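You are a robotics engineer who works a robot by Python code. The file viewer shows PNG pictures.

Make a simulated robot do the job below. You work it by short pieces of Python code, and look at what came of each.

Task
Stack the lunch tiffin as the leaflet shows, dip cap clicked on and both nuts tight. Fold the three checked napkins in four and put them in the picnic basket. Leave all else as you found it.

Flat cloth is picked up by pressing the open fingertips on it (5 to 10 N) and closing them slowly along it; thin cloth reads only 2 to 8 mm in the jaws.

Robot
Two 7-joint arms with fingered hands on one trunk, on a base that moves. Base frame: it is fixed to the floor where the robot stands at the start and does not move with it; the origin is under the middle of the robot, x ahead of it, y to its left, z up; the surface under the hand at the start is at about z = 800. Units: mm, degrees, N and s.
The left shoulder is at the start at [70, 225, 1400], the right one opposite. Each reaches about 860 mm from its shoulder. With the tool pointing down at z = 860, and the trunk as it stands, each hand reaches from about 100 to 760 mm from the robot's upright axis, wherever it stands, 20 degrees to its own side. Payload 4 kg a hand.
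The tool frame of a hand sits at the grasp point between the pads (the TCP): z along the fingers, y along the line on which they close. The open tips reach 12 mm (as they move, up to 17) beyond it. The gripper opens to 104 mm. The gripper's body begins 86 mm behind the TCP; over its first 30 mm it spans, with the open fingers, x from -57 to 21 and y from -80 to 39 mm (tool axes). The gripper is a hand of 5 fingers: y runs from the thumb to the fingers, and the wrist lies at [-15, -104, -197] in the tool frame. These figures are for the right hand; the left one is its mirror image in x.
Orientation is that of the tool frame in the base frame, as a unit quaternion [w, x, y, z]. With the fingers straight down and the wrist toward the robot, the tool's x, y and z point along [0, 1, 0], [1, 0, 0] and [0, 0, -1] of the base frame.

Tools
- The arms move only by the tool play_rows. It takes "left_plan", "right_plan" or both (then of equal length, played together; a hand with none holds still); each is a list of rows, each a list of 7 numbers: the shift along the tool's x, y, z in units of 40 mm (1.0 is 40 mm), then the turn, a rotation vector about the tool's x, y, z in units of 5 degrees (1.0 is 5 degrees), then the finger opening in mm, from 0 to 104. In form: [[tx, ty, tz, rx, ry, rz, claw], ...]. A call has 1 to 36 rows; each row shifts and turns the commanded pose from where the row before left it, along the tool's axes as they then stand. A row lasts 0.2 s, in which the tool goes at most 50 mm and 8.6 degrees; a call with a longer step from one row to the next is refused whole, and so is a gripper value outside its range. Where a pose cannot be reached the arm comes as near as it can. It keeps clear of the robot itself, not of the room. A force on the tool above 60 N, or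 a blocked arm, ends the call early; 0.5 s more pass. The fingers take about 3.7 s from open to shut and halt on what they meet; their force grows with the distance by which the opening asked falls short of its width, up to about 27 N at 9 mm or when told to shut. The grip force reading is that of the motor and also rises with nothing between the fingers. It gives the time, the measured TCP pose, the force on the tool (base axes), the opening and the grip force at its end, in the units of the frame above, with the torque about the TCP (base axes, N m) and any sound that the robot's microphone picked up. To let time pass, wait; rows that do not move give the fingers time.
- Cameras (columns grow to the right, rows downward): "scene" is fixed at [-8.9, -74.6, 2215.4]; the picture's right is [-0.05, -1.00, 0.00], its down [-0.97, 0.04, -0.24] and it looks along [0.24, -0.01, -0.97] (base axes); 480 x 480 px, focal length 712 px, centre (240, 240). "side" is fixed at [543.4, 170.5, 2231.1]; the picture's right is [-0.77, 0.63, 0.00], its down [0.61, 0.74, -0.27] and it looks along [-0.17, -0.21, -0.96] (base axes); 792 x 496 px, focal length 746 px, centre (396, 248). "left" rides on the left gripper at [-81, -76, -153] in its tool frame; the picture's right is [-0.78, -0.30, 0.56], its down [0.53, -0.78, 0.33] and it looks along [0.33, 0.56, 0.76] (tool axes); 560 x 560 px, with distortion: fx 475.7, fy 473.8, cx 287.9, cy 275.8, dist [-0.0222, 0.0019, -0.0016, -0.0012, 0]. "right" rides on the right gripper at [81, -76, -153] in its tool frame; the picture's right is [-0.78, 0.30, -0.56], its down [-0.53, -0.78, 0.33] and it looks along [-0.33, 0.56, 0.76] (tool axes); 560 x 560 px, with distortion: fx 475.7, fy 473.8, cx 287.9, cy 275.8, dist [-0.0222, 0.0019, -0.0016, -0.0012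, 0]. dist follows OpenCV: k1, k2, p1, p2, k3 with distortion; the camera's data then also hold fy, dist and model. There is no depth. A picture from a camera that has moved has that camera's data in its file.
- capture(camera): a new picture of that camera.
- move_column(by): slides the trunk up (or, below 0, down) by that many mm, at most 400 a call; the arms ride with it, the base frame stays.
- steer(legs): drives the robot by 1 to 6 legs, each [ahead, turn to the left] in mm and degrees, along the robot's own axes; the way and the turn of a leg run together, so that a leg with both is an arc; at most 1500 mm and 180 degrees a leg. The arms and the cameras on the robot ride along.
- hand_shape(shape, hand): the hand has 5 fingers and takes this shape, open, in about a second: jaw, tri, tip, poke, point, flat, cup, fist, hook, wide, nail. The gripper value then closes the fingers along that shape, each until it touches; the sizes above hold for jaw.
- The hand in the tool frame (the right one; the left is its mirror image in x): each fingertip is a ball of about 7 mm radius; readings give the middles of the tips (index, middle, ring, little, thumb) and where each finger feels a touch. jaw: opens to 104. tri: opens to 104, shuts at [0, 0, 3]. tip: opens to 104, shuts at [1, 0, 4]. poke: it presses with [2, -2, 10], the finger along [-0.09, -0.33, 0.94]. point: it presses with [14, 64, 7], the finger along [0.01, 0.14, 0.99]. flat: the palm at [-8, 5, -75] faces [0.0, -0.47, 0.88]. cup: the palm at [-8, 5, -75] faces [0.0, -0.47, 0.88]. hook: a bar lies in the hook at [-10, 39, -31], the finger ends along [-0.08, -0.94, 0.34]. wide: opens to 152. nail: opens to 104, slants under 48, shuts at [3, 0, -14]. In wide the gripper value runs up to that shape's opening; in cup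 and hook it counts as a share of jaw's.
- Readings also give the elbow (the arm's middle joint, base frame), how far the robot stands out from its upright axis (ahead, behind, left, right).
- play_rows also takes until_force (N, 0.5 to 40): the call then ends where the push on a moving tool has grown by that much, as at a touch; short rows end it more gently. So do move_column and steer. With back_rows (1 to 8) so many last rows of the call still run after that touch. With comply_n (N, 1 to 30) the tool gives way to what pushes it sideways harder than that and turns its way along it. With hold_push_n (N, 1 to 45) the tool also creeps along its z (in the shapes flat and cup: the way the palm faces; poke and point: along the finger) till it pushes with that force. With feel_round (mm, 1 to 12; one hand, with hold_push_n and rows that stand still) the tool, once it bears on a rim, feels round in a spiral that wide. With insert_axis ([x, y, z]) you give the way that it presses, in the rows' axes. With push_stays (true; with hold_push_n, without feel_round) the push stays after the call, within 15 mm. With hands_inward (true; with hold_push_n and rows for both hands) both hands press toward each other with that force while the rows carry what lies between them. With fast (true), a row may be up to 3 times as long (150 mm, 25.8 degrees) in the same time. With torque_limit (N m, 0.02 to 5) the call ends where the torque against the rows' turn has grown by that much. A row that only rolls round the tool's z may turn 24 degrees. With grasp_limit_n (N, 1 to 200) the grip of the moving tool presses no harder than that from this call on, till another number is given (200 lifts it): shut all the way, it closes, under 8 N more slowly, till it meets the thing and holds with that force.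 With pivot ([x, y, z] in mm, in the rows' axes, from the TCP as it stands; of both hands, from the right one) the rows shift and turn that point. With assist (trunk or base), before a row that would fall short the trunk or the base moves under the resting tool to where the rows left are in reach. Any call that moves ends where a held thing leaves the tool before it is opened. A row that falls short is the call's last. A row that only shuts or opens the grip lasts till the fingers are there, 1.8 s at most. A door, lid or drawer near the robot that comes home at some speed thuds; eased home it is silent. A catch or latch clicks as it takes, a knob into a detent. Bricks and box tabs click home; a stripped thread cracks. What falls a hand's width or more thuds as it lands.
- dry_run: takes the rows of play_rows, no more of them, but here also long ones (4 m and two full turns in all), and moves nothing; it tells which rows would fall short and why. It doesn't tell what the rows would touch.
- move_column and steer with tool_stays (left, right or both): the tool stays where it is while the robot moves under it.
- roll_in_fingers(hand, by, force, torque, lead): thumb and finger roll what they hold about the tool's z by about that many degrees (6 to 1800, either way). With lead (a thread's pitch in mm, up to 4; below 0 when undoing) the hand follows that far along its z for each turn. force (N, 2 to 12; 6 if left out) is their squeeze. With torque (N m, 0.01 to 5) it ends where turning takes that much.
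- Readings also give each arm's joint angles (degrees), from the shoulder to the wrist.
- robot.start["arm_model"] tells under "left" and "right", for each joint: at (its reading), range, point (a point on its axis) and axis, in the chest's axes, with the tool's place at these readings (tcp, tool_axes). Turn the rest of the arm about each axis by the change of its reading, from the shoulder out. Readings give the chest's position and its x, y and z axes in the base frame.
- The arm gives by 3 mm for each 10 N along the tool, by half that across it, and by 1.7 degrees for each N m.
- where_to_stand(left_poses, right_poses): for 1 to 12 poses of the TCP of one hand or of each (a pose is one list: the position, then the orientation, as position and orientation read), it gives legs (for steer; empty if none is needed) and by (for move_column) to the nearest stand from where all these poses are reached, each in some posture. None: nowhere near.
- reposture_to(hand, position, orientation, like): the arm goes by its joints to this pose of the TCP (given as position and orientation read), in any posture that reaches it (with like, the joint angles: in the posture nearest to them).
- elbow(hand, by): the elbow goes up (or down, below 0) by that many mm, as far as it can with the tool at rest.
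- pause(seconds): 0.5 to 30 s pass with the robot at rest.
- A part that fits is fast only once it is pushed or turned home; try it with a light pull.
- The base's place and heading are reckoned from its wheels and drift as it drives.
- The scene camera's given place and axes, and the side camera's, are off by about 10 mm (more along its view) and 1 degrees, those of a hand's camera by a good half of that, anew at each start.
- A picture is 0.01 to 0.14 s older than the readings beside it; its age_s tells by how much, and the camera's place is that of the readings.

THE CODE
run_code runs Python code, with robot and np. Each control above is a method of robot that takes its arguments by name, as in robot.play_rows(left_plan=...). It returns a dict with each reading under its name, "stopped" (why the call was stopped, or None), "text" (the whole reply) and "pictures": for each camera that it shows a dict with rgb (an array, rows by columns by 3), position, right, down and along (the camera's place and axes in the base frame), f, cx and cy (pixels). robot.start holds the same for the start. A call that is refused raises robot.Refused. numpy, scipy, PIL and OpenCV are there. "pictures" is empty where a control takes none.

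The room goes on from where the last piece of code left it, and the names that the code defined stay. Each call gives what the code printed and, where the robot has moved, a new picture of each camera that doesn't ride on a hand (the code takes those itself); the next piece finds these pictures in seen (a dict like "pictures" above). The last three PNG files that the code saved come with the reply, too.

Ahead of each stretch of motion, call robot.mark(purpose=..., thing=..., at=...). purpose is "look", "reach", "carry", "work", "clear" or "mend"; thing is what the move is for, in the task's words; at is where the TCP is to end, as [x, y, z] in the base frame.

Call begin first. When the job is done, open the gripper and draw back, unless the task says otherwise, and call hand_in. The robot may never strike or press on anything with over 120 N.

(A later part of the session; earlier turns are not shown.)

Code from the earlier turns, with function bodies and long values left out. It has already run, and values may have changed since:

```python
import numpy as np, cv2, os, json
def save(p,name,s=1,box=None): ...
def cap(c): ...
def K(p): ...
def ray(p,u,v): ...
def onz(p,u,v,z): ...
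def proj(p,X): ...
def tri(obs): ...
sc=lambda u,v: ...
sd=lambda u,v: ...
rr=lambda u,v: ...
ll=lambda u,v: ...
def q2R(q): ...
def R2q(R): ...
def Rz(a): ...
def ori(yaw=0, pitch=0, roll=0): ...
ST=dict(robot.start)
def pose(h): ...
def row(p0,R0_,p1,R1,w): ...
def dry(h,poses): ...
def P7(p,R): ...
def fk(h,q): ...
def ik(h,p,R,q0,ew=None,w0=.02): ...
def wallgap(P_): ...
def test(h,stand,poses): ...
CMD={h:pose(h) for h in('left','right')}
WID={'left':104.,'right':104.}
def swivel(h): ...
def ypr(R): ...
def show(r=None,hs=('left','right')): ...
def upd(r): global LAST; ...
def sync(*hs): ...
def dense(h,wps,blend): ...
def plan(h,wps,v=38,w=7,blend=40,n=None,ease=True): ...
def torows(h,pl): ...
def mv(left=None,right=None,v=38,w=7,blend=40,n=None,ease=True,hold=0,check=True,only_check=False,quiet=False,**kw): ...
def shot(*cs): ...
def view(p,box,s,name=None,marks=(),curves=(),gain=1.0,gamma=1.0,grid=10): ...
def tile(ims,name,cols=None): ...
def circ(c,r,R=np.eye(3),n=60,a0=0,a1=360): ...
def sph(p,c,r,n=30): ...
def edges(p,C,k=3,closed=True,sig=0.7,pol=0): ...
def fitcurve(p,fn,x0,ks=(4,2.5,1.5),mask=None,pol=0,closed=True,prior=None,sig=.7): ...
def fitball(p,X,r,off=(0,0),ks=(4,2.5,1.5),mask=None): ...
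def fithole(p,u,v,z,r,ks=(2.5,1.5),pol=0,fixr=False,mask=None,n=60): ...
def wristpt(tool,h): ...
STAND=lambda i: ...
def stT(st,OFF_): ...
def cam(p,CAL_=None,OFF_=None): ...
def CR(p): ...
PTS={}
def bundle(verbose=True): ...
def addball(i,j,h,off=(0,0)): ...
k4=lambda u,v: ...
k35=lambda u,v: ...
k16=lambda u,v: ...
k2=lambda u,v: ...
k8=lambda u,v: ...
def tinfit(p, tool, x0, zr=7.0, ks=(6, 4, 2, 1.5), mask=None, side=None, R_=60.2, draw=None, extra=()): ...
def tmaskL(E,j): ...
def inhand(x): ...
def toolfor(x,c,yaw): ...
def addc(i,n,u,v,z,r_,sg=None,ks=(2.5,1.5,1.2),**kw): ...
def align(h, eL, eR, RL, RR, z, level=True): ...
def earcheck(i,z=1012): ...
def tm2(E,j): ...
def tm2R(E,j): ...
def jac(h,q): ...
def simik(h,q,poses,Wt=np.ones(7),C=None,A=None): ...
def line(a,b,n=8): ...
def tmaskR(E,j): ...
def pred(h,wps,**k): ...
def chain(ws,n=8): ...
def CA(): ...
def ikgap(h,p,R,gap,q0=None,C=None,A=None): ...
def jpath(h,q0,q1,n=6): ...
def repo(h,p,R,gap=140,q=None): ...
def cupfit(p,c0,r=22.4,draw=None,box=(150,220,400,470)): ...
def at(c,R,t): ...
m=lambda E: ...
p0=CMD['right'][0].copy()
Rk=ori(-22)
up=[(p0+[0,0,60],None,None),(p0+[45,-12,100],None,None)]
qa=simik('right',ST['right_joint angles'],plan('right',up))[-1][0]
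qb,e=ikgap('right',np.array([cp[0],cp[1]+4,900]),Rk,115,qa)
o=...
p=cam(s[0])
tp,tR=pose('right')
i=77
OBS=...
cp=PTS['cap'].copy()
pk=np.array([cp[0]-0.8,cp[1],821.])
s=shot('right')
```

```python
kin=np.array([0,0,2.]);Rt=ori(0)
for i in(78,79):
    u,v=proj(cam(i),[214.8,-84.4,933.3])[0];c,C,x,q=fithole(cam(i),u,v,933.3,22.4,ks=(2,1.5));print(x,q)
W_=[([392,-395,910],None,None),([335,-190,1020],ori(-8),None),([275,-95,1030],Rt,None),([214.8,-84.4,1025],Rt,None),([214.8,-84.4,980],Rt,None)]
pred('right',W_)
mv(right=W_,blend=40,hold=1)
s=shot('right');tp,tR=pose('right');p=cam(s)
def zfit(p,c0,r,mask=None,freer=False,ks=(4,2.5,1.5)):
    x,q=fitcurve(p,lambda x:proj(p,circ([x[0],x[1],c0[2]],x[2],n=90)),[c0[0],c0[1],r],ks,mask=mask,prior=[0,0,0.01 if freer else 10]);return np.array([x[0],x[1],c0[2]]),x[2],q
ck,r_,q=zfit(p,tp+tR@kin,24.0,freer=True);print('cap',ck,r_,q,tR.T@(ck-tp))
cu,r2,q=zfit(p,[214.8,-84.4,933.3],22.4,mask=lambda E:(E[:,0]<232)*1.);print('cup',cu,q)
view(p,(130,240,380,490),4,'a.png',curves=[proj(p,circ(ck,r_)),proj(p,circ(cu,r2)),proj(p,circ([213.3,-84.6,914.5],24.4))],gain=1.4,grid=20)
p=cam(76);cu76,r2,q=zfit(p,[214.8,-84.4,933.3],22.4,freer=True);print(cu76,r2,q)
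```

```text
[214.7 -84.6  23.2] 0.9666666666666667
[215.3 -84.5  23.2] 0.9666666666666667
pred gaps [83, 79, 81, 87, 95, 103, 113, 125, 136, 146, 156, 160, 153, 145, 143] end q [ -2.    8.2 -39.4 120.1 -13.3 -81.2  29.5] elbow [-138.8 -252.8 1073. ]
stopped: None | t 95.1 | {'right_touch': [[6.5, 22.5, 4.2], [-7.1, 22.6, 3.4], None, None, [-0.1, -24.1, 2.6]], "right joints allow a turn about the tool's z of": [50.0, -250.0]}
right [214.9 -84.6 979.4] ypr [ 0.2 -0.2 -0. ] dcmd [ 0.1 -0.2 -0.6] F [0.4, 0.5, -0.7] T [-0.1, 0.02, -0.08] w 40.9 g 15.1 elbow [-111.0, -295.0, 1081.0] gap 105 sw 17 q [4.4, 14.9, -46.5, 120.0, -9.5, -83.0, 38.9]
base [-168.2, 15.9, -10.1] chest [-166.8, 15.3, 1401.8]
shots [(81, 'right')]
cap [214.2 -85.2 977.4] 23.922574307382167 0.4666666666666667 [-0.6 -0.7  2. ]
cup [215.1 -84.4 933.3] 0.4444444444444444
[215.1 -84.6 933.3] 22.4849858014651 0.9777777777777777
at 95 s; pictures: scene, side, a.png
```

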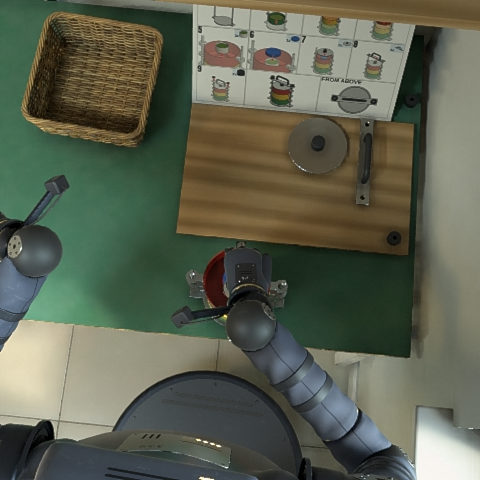

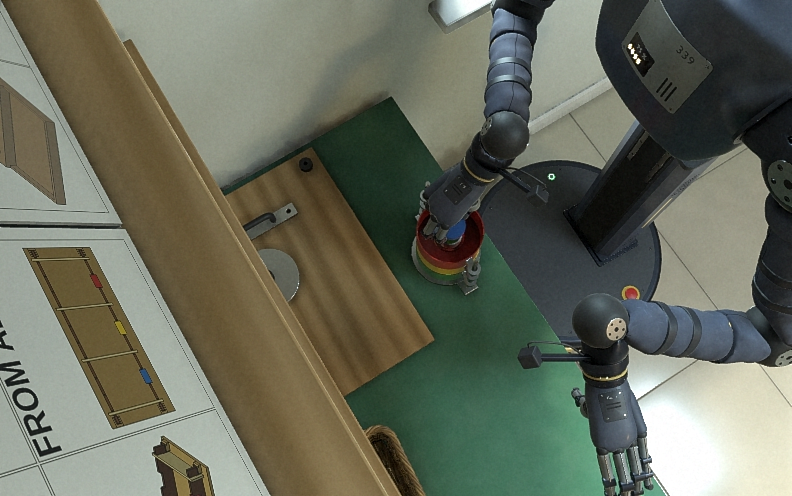

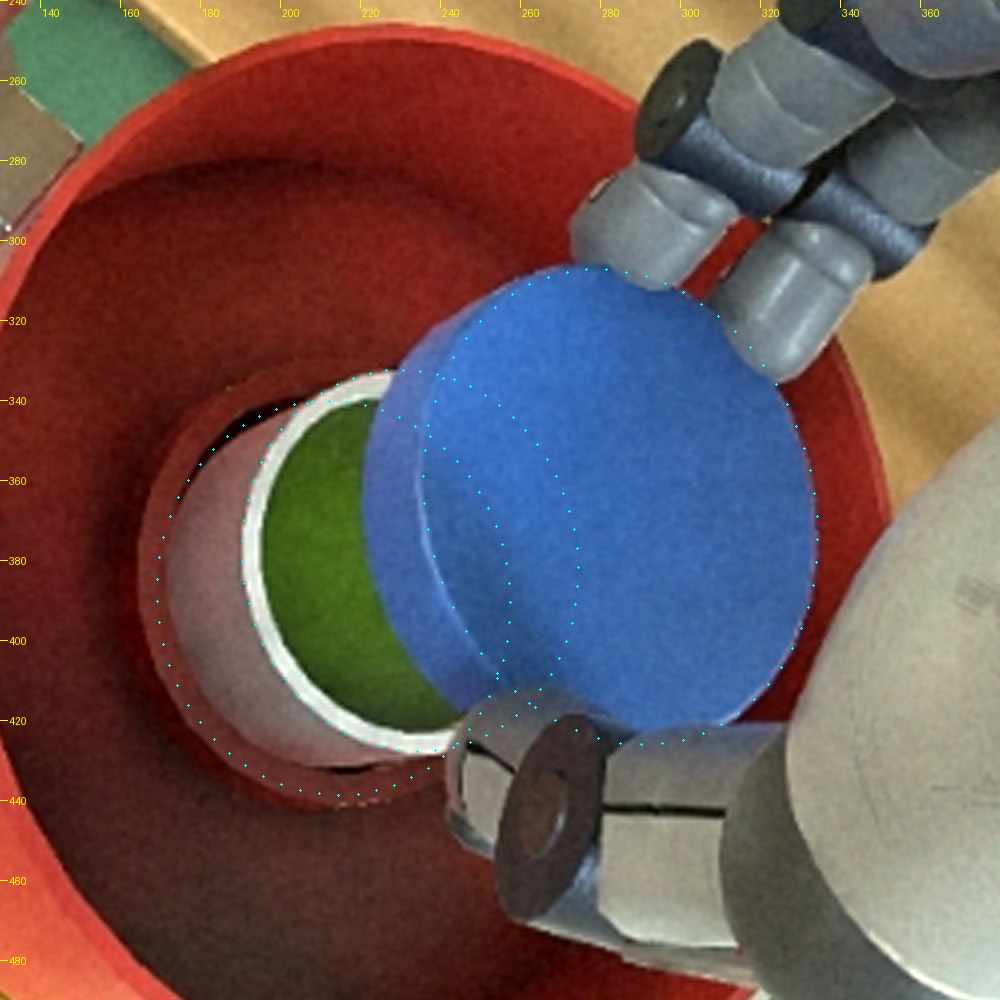

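```python
sync('right');p0=CMD['right'][0]+[0.6,0.5,0]
mv(right=[([p0[0],p0[1],947],Rt,None)],v=14,hold=1,grasp_limit_n=22)
robot.mark(purpose='work',thing='dip cap',at=[215,-84,937])
r=mv(right=[(None,None,None)],hold=9,hold_push_n=20,feel_round=3,check=False);print(r['text'].split('\n')[-6:])
s=shot('right');tp,tR=pose('right');p=cam(s)
view(p,(150,240,400,490),4,'a.png',curves=[proj(p,circ(tp+tR@kin,24)),proj(p,circ([215.1,-84.5,933.3],22.4))],gain=1.4,grid=20)
```

```text
stopped: None | t 96.3 | {'right_touch': [[6.5, 23.1, 4.0], [-7.3, 22.8, 4.8], None, None, [0.2, -23.3, 3.2]], "right joints allow a turn about the tool's z of": [50.0, -250.0]}
right [216.  -84.  946.5] ypr [0.1 0.3 0. ] dcmd [ 0.5  0.1 -0.5] F [1.1, 0.7, -1.4] T [-0.18, 0.03, -0.01] w 37.4 g 17.4 elbow [-122.0, -296.0, 1081.0] gap 102 sw 17 q [2.6, 15.4, -47.0, 115.2, -11.3, -76.6, 40.6]
base [-168.2, 15.9, -10.1] chest [-166.4, 15.4, 1401.8]
stopped: None | t 113.8 | {'left_mean force': [0.22, -0.13, 1.16], 'right_mean force': [-0.35, 0.57, 3.57], 'right_touch': [[6.9, 23.2, 4.8], [-5.6, 22.2, 5.5], None, None, [1.3, -25.3, 3.0]], "right joints allow a turn about the tool's z of": [50.0, -250.0], 'the right tool went since the first touch': [0.9, 1.7, 0.4]}
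right [216.6 -81.9 941.8] ypr [0.1 0.3 0. ] dcmd [0. 0. 0.] F [-1.1, 0.3, 1.2] T [0.02, -0.08, -0.06] w 38.6 g 19.1 elbow [-125.0, -290.0, 1079.0] gap 108 sw 16 q [1.8, 14.5, -46.3, 114.3, -12.0, -75.5, 39.8]
base [-168.3, 15.9, -10.1] chest [-166.4, 15.5, 1401.7]
['the right tool went since the first touch: [0.9, 1.7, 0.4]', 'trunk travel left (down, up): [-897.0, 43.0]', 'robot x, y, heading: [-168.3, 15.9, -10.1]', 'stands out: [460.0, 270.0, 480.0, 360.0]', 'chest position: [-166.4, 15.5, 1401.7]', 'chest axes: [[0.9848, -0.1739, -0.0001], [0.1739, 0.9848, -0.0001], [0.0002, 0.0001, 1.0]]']
shots [(82, 'right')]
at 114 s; pictures: scene, side, a.png
```

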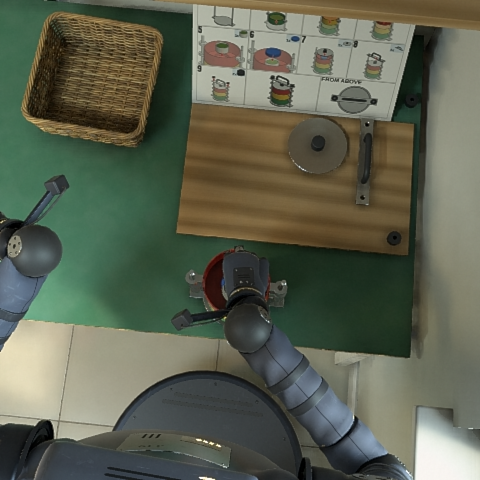

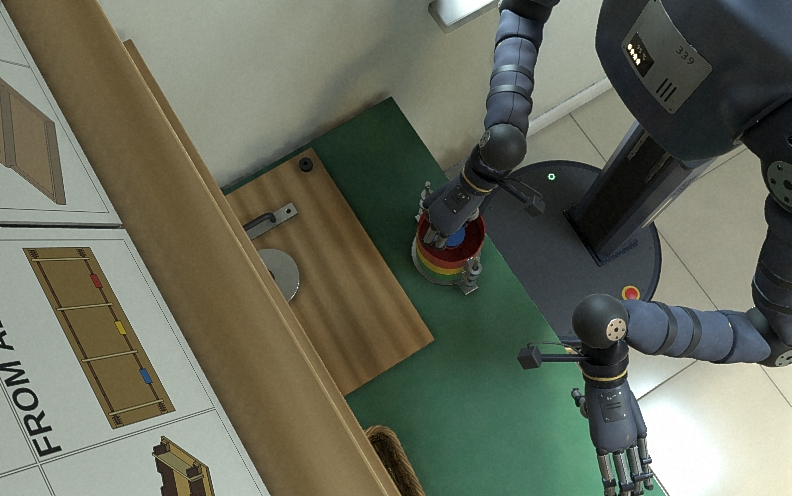

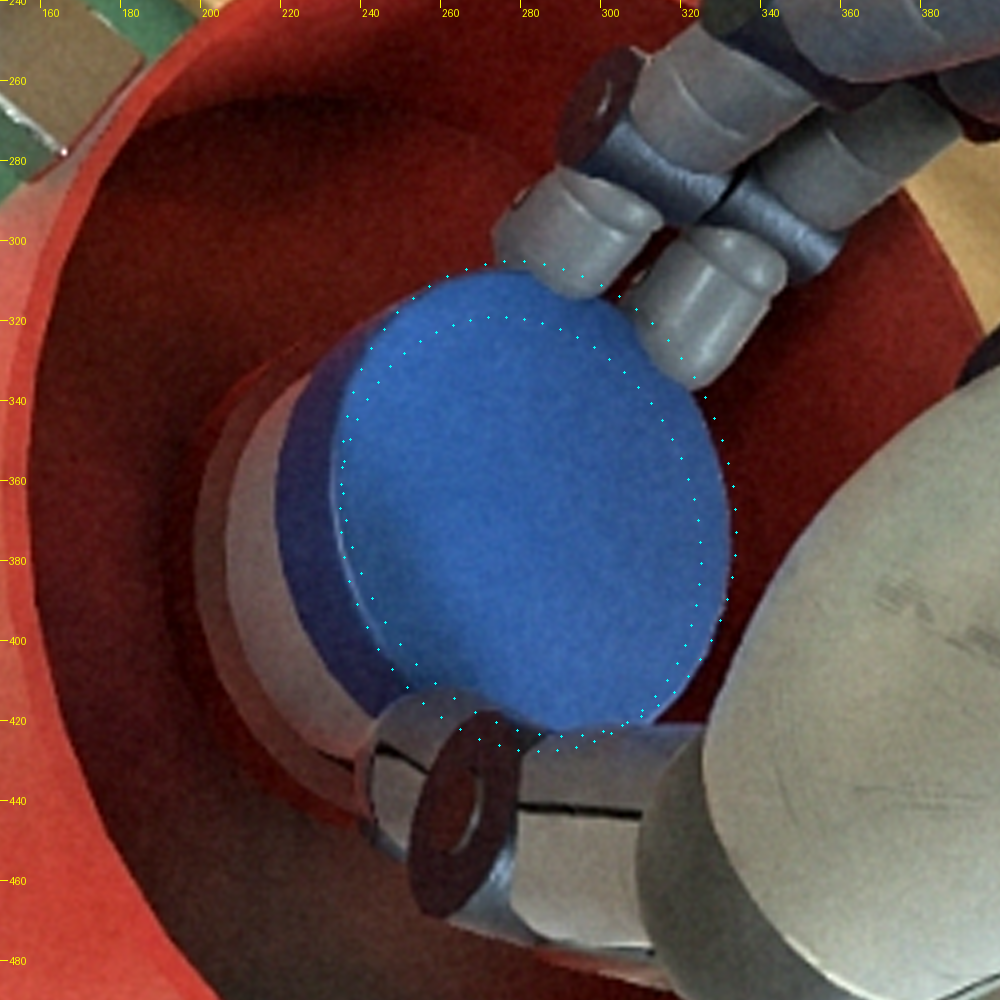

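```python
mv(right=[([215.3,-84,941.8],Rt,None)],v=2,ease=False,quiet=True)
r=mv(right=[(None,None,None)],hold=8,hold_push_n=28,check=False,grasp_limit_n=27);print([l for l in r['text'].split('\n') if 'sound' in l or 'click' in l])
s=shot('right');tp,tR=pose('right');p=cam(s);print(ST['right_fingertips'])
view(p,(150,240,400,490),4,'a.png',curves=[proj(p,circ(tp+tR@kin,24))],gain=1.4,grid=20)
```

```text
stopped: None | t 116.3 | {'left_mean force': [0.7, -0.25, 1.58], 'right_mean force': [-1.45, 0.86, 22.43], 'right_touch': [[8.1, 22.0, 4.9], [-7.7, 22.1, 5.7], None, None, [0.1, -26.3, 4.0]], "right joints allow a turn about the tool's z of": [50.0, -250.0], 'heard': 'snap'}
right [216.4 -82.3 938.4] ypr [-0.4  0.6 -0.3] dcmd [0. 0. 0.] F [-1.3, 1.0, 27.3] T [-0.08, 0.32, -0.12] w 39.5 g 23.5 elbow [-127.0, -289.0, 1079.0] gap 108 sw 15 q [1.4, 14.4, -45.9, 113.4, -12.3, -74.3, 40.3]
base [-168.2, 15.9, -10.1] chest [-169.7, 16.2, 1401.9]
[]
shots [(83, 'right')]
[[9.1, 25.1, 2.8], [-9.6, 24.8, 2.8], [-24.9, -5.4, -64.7], [-37.4, -5.1, -71.3], [-0.3, -30.0, 2.8]]
at 116 s; pictures: scene, side, a.png
```

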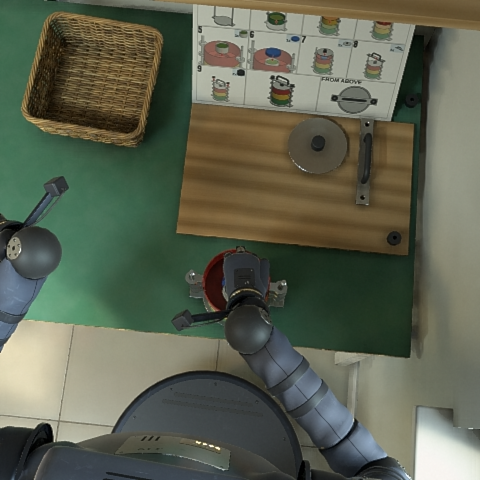

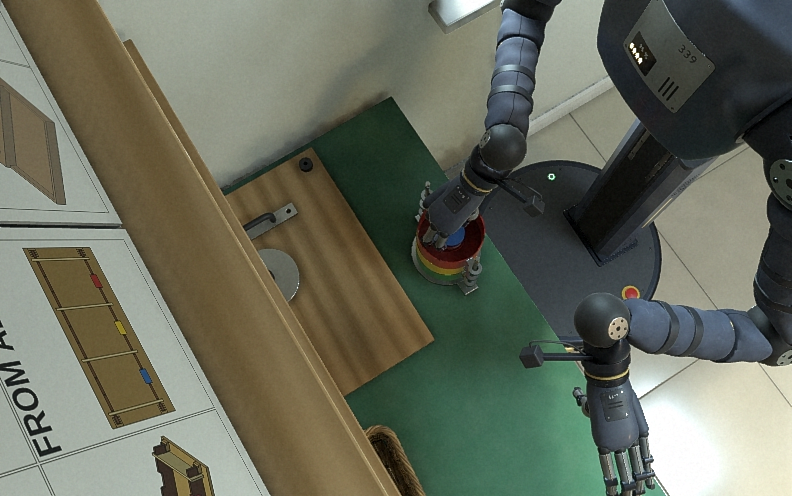

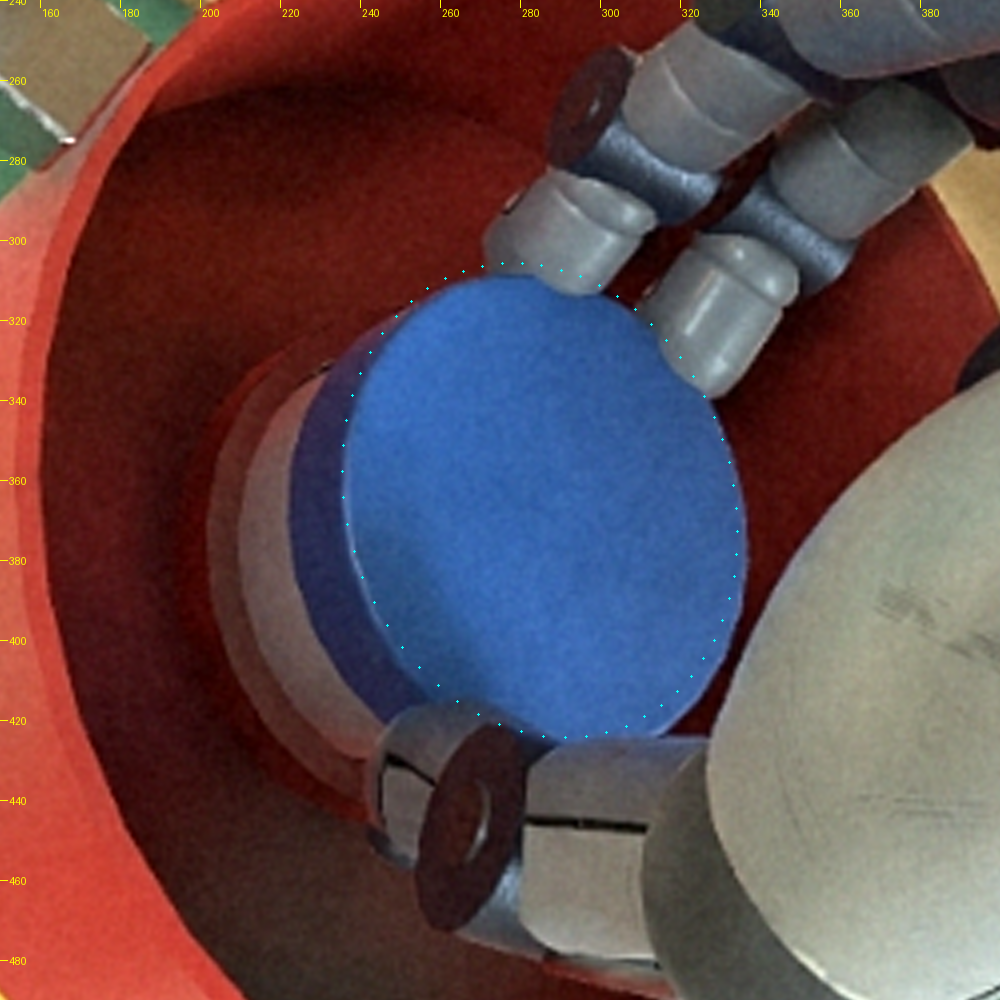

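```python
def aim(h):
    d=robot.dry_run(**{h+'_plan':[[0,0,0,0,0,0,float(WID[h])]]});T=np.array(d[h+' fingertips at the last pose, as now bent (base frame)'])
    tp,tR=pose(h);return (T-(tp+np.array(ST[h+'_fingertips'])@tR.T)).mean(0)
print(aim('right'),aim('left'))
r=robot.capture(camera='right');print(r['text'])
```

```text
[ -0.9  -1.5 -14.5] [ 2.7 -0.9 -0.6]
taken
at 116 s; pictures: scene, side
```

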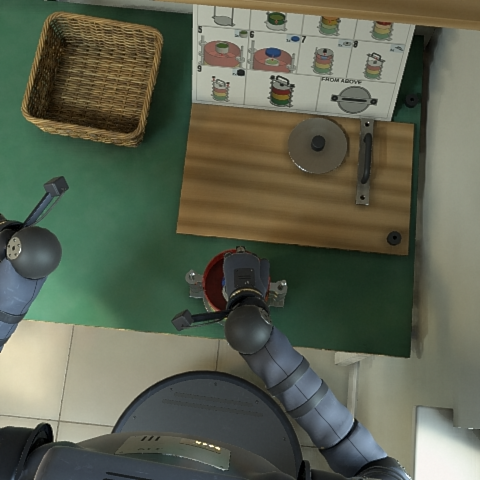

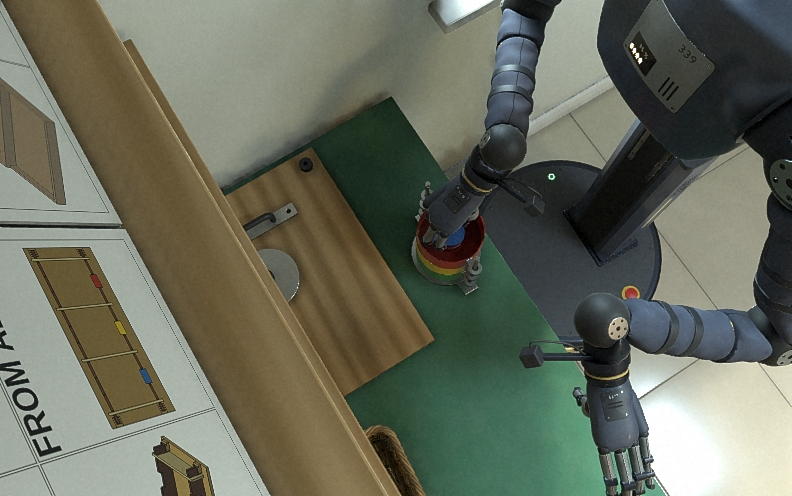

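```python
def aimsync(h,R=None):
    tp,tR=pose(h);CMD[h]=(tp+aim(h),tR if R is None else R)
aimsync('right',Rt);print(CMD['right'][0]);pq=CMD['right'][0].copy()
robot.mark(purpose='work',thing='dip cap (test pull)',at=[215,-84,946])
mv(right=[([pq[0],pq[1],946.5],None,None)],v=6,hold=1,grasp_limit_n=15)
s=shot('right');tp,tR=pose('right');p=cam(s)
view(p,(150,240,400,490),4,'a.png',curves=[proj(p,circ(tp+tR@[0,0,29.],22.4))],gain=1.5,grid=20)
```

```text
[215.5 -83.8 923.9]
stopped: None | t 117.8 | {'right_touch': [[6.5, 22.2, 3.9], [-7.2, 21.6, 3.5], None, None, [0.3, -25.5, 4.2]], "right joints allow a turn about the tool's z of": [50.0, -250.0]}
right [215.1 -84.5 946.7] ypr [-0.  -0.   0.2] dcmd [-0.4 -0.7  0.2] F [1.2, 1.2, -2.9] T [-0.12, 0.17, -0.09] w 38.4 g 14.8 elbow [-126.0, -290.0, 1079.0] gap 108 sw 15 q [1.6, 14.4, -45.7, 115.3, -11.6, -76.7, 39.0]
base [-168.2, 15.9, -10.1] chest [-166.4, 15.5, 1401.7]
shots [(84, 'right')]
at 118 s; pictures: scene, side, a.png
```

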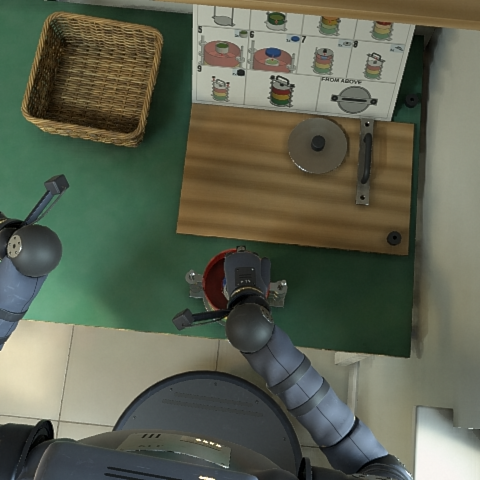

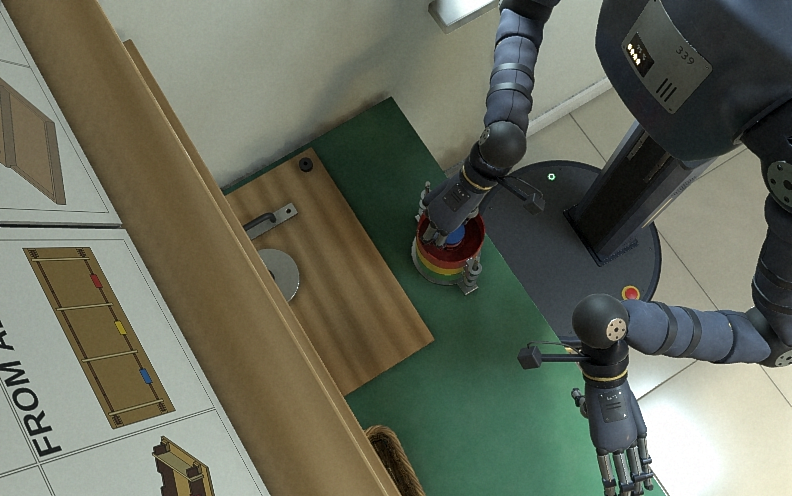

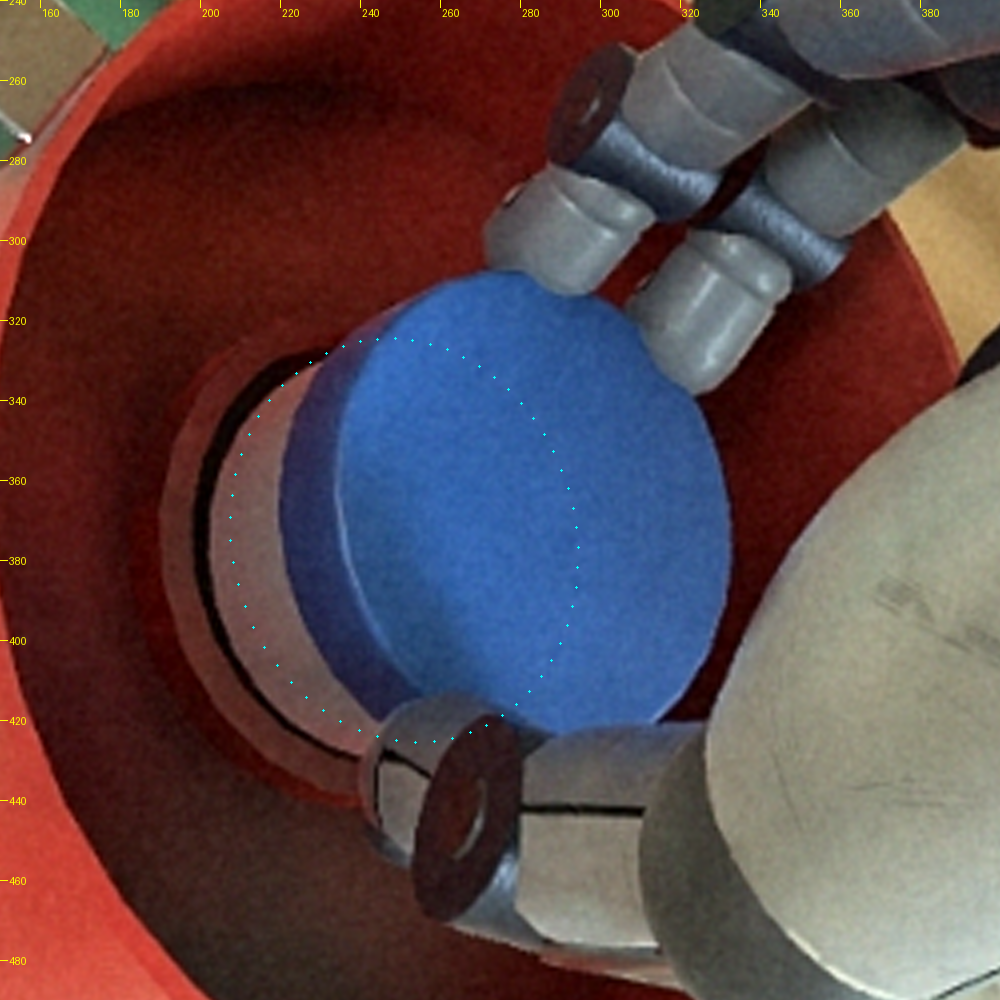

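```python
robot.mark(purpose='carry',thing='dip cup with cap',at=[215,-85,938])
r=mv(right=[([pq[0]-.2,pq[1]-.6,934],None,None)],v=2.5,ease=False,until_force=5)
s=shot('right');view(s,(150,240,400,490),4,'a.png',gain=1.5,grid=20)
aimsync('right',Rt);print(CMD['right'][0])
# study the handle and the lid for the next grasps
OBS+=[(77,'hfar',187.5,78.3,1.2)];bundle(False);print(PTS['hfar'],PTS['hnear'],PTS['lid'],PTS['nut2h'])
H0=PTS['hnear'];H1=PTS['hfar'];hm=(H0+H1)/2;hd=(H1-H0);print(np.linalg.norm(hd),np.degrees(np.arctan2(hd[1],hd[0])));hd[2]=0;hd/=np.linalg.norm(hd)
ims=[]
for i,box,sc_ in[(77,(40,40,260,400),2.5),(11,(130,190,280,410),4),(69,(290,240,420,370),6)]:
    p=cam(i);cs=[proj(p,[hm+hd*t+[0,0,z] for t in np.linspace(-45,45,19)]) for z in(20,30,40)]+[proj(p,[hm+hd*t+[0,0,z] for z in range(0,41,4)]) for t in(-52,52)]
    ims.append(view(p,box,sc_,curves=cs,gain=1.5,grid=20))
tile(ims,'b.png')
```

```text
stopped: stopped in row 6 (right hand): the force on the tool changed by as much as was asked; the commanded pose now lies on the row's line, as far along as the tool got | t 119.5 | {'right_touch': [[6.5, 22.3, 4.3], [-7.1, 21.6, 4.5], None, None, [-0.3, -25.4, 4.4]], "right joints allow a turn about the tool's z of": [50.0, -250.0], 'stopped in row 6 (right hand)': "the force on the tool changed by as much as was asked; the commanded pose now lies on the row's line, as far along as the tool got"}
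right [215.2 -84.  940.6] ypr [-0.  -0.   0.2] dcmd [0. 0. 0.] F [2.1, 1.3, -0.7] T [-0.18, 0.15, -0.04] w 38.4 g 15.3 elbow [-128.0, -289.0, 1079.0] gap 108 sw 15 q [1.3, 14.4, -45.8, 114.3, -12.0, -75.6, 39.3]
base [-168.2, 15.9, -10.1] chest [-166.5, 15.4, 1401.7]
shots [(85, 'right')]
[215.1 -84.4 939.6]
[ 560.3 -368.7  816. ] [ 402.6 -347.8  815.7] [ 517.9 -262.4  816.2] [ 615.3 -469.3  813. ]
159.1344556002679 -7.553371324080533
at 120 s; pictures: scene, side, a.png
```

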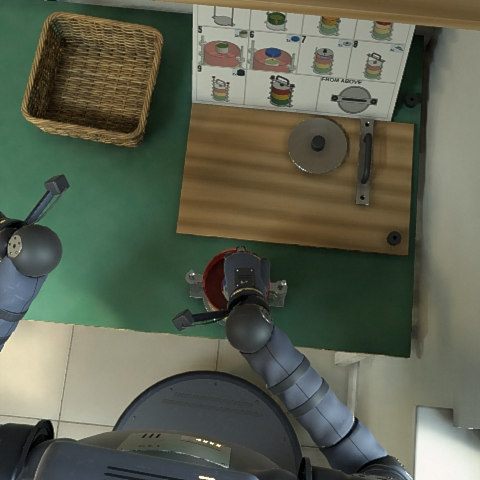

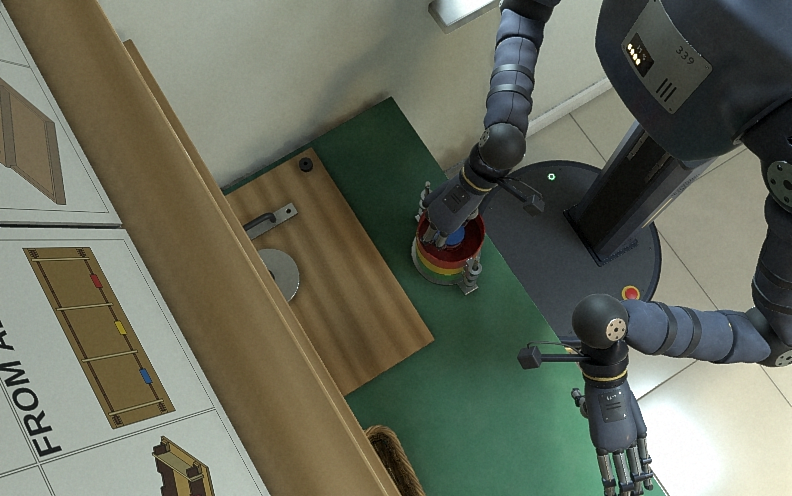

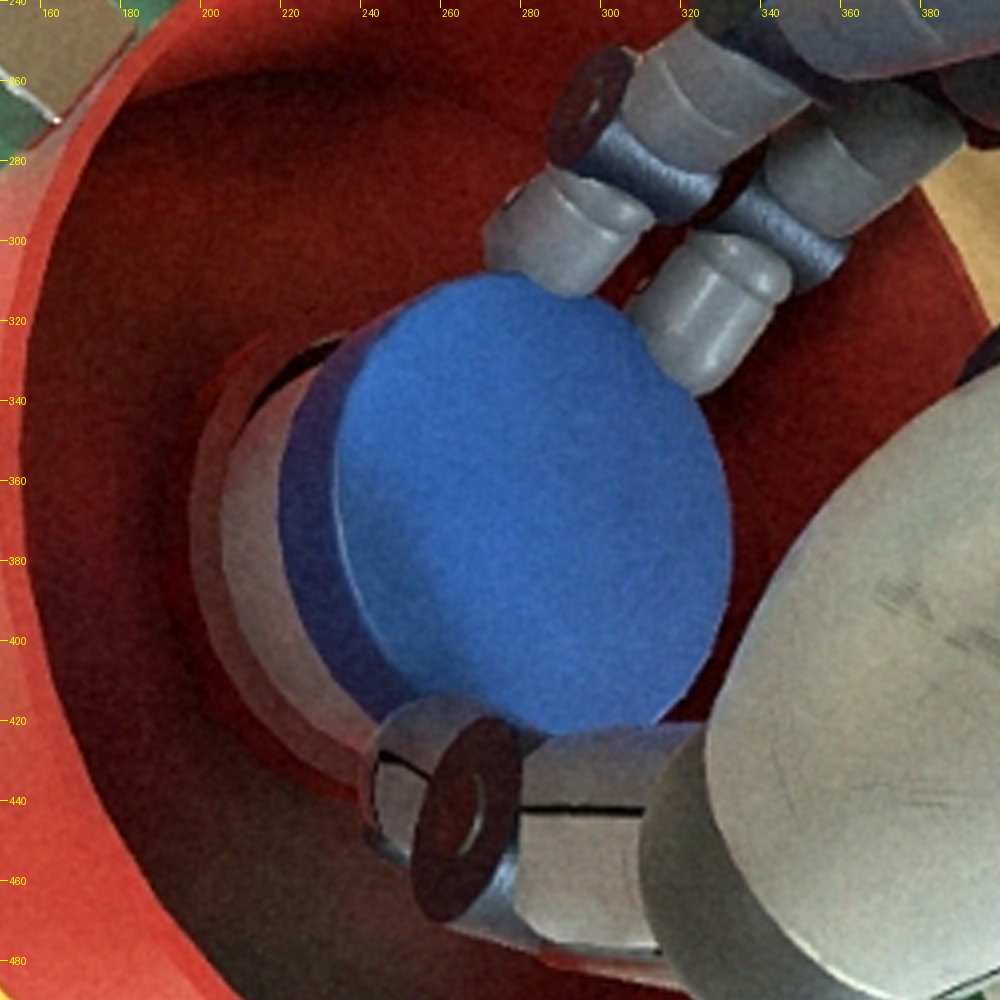

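View /workdir/runs/start0/b.png

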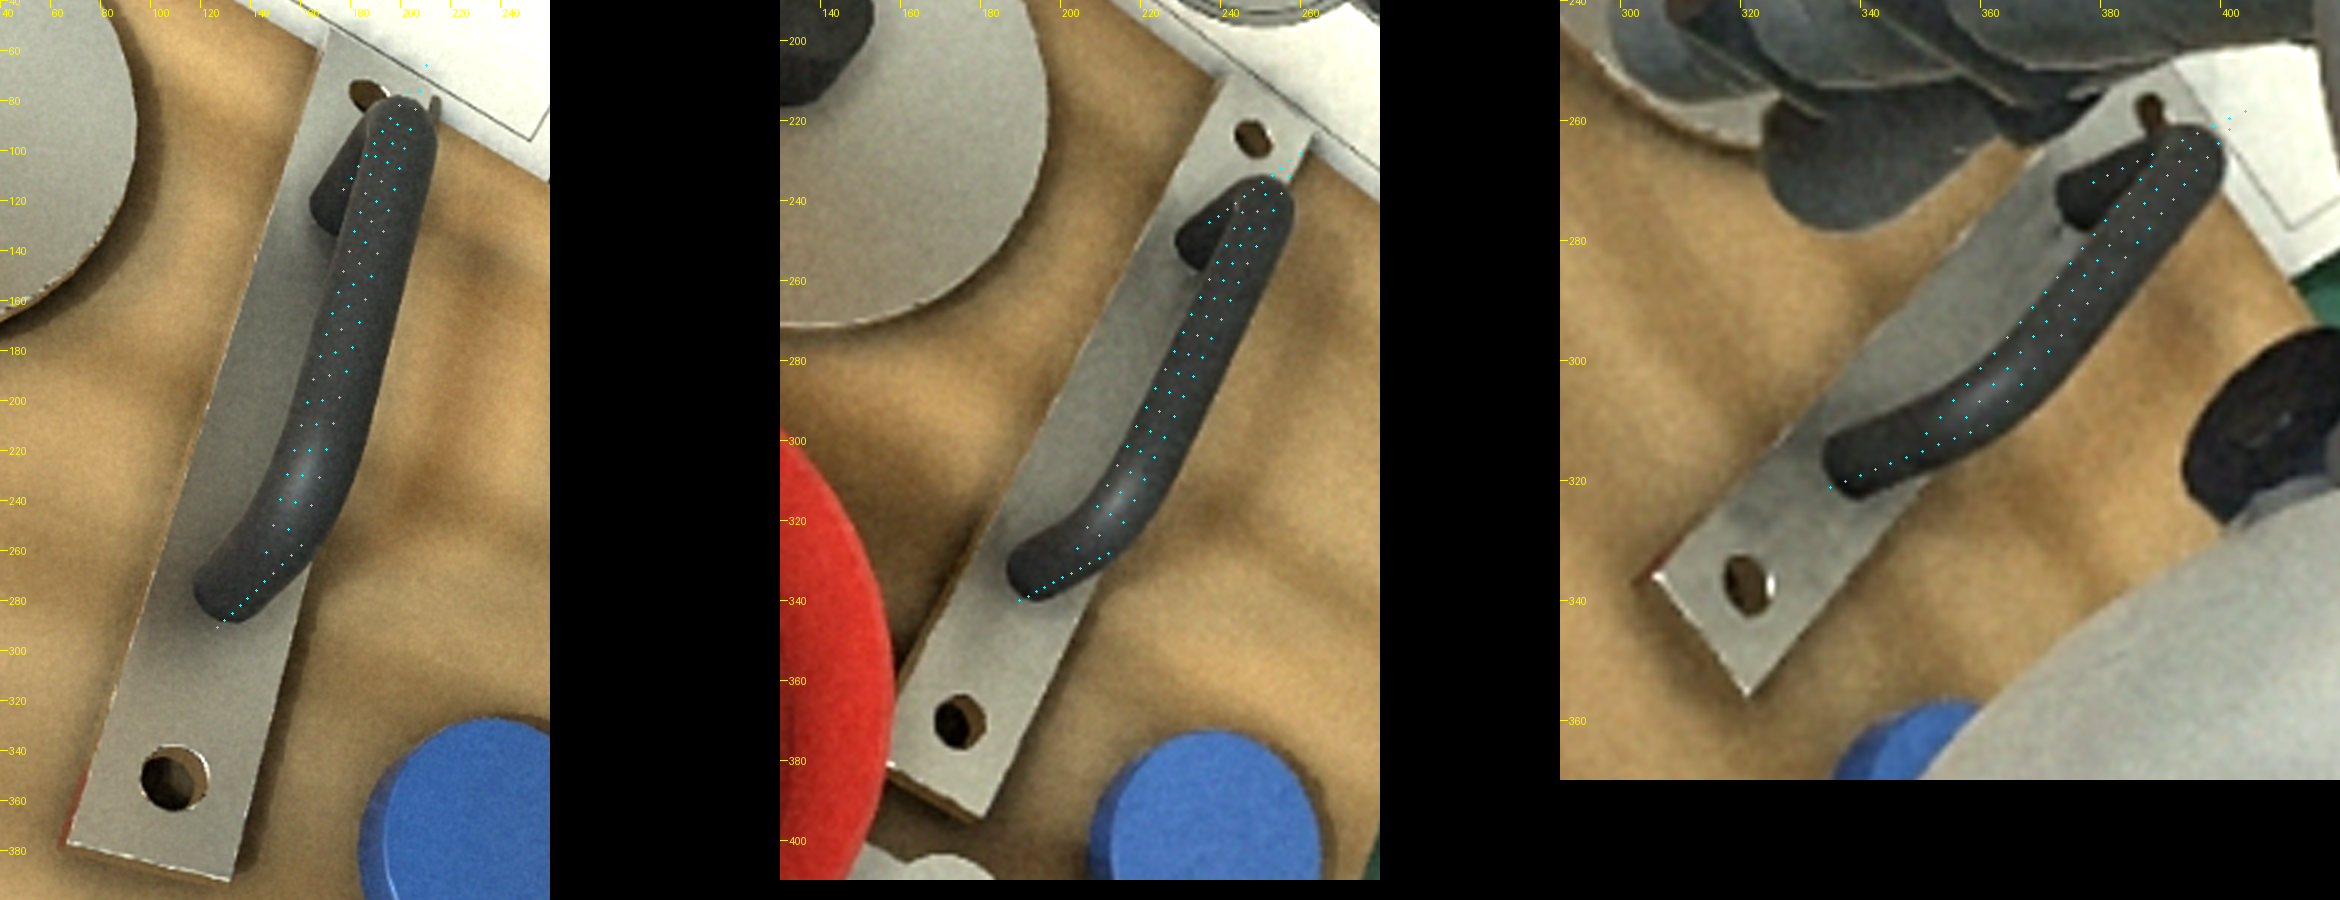

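```python
ld=PTS['lid'].copy();ims=[]
for i in(57,61,11,66):
    p=cam(i);cs=[proj(p,circ([ld[0],ld[1],z],13,n=30)) for z in(816,838)];u,v=proj(p,[ld[0],ld[1],827])[0]
    ims.append(view(p,(int(u)-40,int(v)-40,int(u)+40,int(v)+40),4,curves=cs,gain=2,grid=0))
tile(ims,'a.png')
p0=CMD['right'][0].copy();Rl=ori(-6)
LW=[(p0+[0,0,55],None,None),(p0+[50,-12,95],None,None),([ld[0]-10,ld[1],990],Rl,55),([ld[0],ld[1],965],Rl,55)]
pred('right',LW);mv(right=LW,only_check=True)
```

```text
pred gaps [109, 114, 122, 125, 121, 117, 115, 114, 115, 119, 125, 133, 139] end q [ 45.9   6.2 -27.3  47.9  14.8 -52.9  14.4] elbow [ 103.5 -287.7 1185.7]
13 rows every row is in reach
right fingertips at the last pose, as now bent (base frame): [[544.0, -257.0, 961.0], [542.0, -275.0, 961.0], [510.0, -288.0, 1030.0], [509.0, -300.0, 1036.0], [487.0, -260.0, 962.0]]
at 120 s; pictures: scene, side, a.png
```

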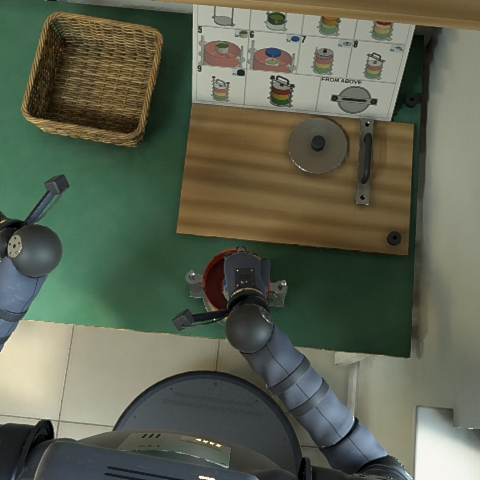

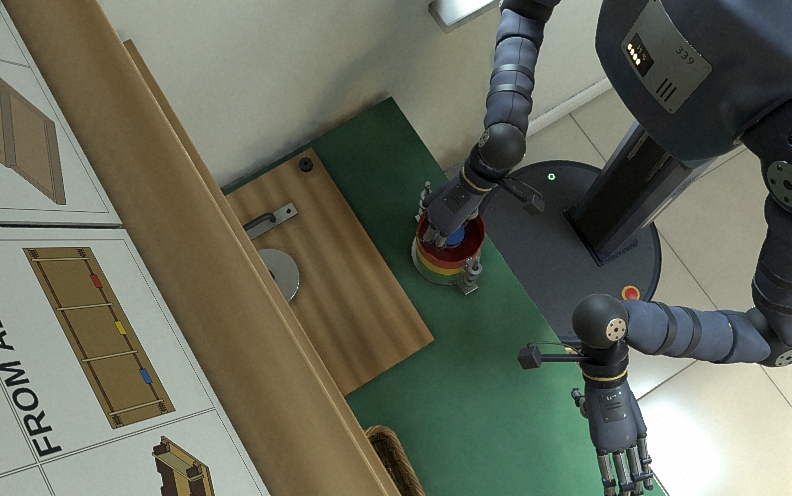

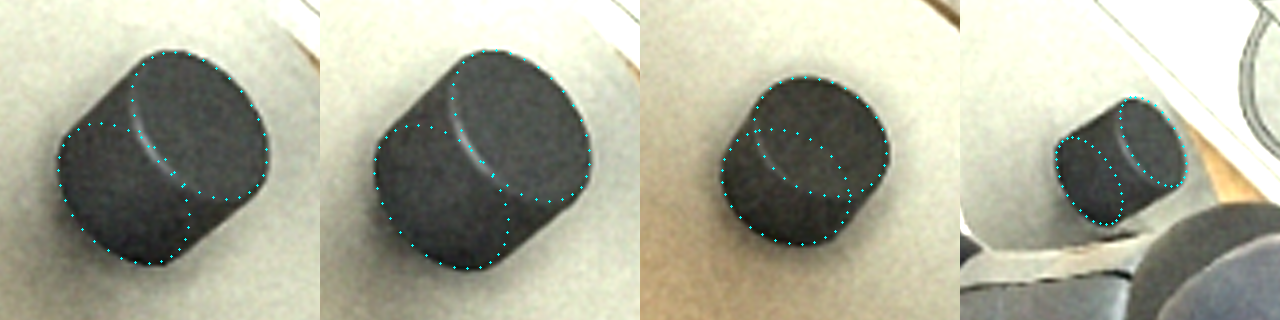

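```python
robot.mark(purpose='clear',thing='dip cap',at=[265,-96,1035])
mv(right=[(None,None,60)],hold=1,quiet=True)
robot.mark(purpose='reach',thing='lid',at=[518,-262,832])
mv(right=LW,blend=45)
def col(by,**k):
    z0=ST['chest position'][2];r=upd(robot.move_column(by=float(by),**k));show(r);sync()
col(-90)
s=shot('right','scene','side');p=cam(s[0])
tp,tR=pose('right');view(p,(100,200,400,500),3,'b.png',curves=[proj(p,circ([ld[0],ld[1],838],13)),proj(p,circ(ld,62.3))]+[sph(p,tp+tR@np.array(t),7) for t in ST['right_fingertips']],gain=1.3,grid=20)
kn,r_,q=zfit(p,[ld[0],ld[1],838],13,mask=lambda E:(E[:,0]>proj(p,[ld[0],ld[1],838])[0,0]-5)*1.);print(kn,q)
l2,r_,q=zfit(p,ld,62.3,freer=True);print(l2,r_,q)
tile([view(s[1],(180,235,300,335),5,gain=1.3),view(s[2],(390,175,510,300),4,gain=1.3)],'a.png')
```

```text
stopped: None | t 124.3 | {"right joints allow a turn about the tool's z of": [50.0, -40.0]}
right [ 517.  -263.6  965. ] ypr [-6.  -0.  -0.2] dcmd [-0.9 -1.2  0. ] F [1.6, 2.0, -1.1] T [-0.28, 0.12, -0.07] w 56.0 g 0.0 elbow [103.0, -293.0, 1187.0] gap 134 sw 28 q [46.2, 7.3, -29.6, 48.2, 16.5, -52.8, 15.5]
base [-168.2, 15.9, -10.1] chest [-166.5, 15.4, 1401.9]
stopped: None | t 126.0 | {}
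left [307.1 331.  992.2] ypr [62.3 18.1  0.4] dcmd [ -2.9   1.  -87.8] F [-0.9, 0.4, 1.6] T [-0.14, 0.04, -0.25] w 148.2 g 0.1 elbow [-3.0, 377.0, 1024.0] gap 784 sw 35 q [1.8, 29.8, -14.2, 126.6, -28.8, -115.1, 74.8]
right [ 517.  -263.3  875.5] ypr [-6. -0. -0.] dcmd [ -0.9  -0.9 -89.5] F [-0.9, 0.3, -1.2] T [-0.1, -0.14, -0.04] w 56.0 g 0.0 elbow [103.0, -294.0, 1098.0] gap 133 sw 29 q [46.3, 7.5, -30.4, 48.3, 16.8, -52.7, 16.0]
base [-168.2, 15.9, -10.1] chest [-166.7, 15.3, 1312.4]
shots [(86, 'right'), (87, 'scene'), (88, 'side')]
[ 518.  -262.6  838. ] 0.5222222222222223
[ 518.3 -262.9  816.2] 61.28788761498182 0.7777777777777778
at 126 s; pictures: scene, side, b.png, a.png
```

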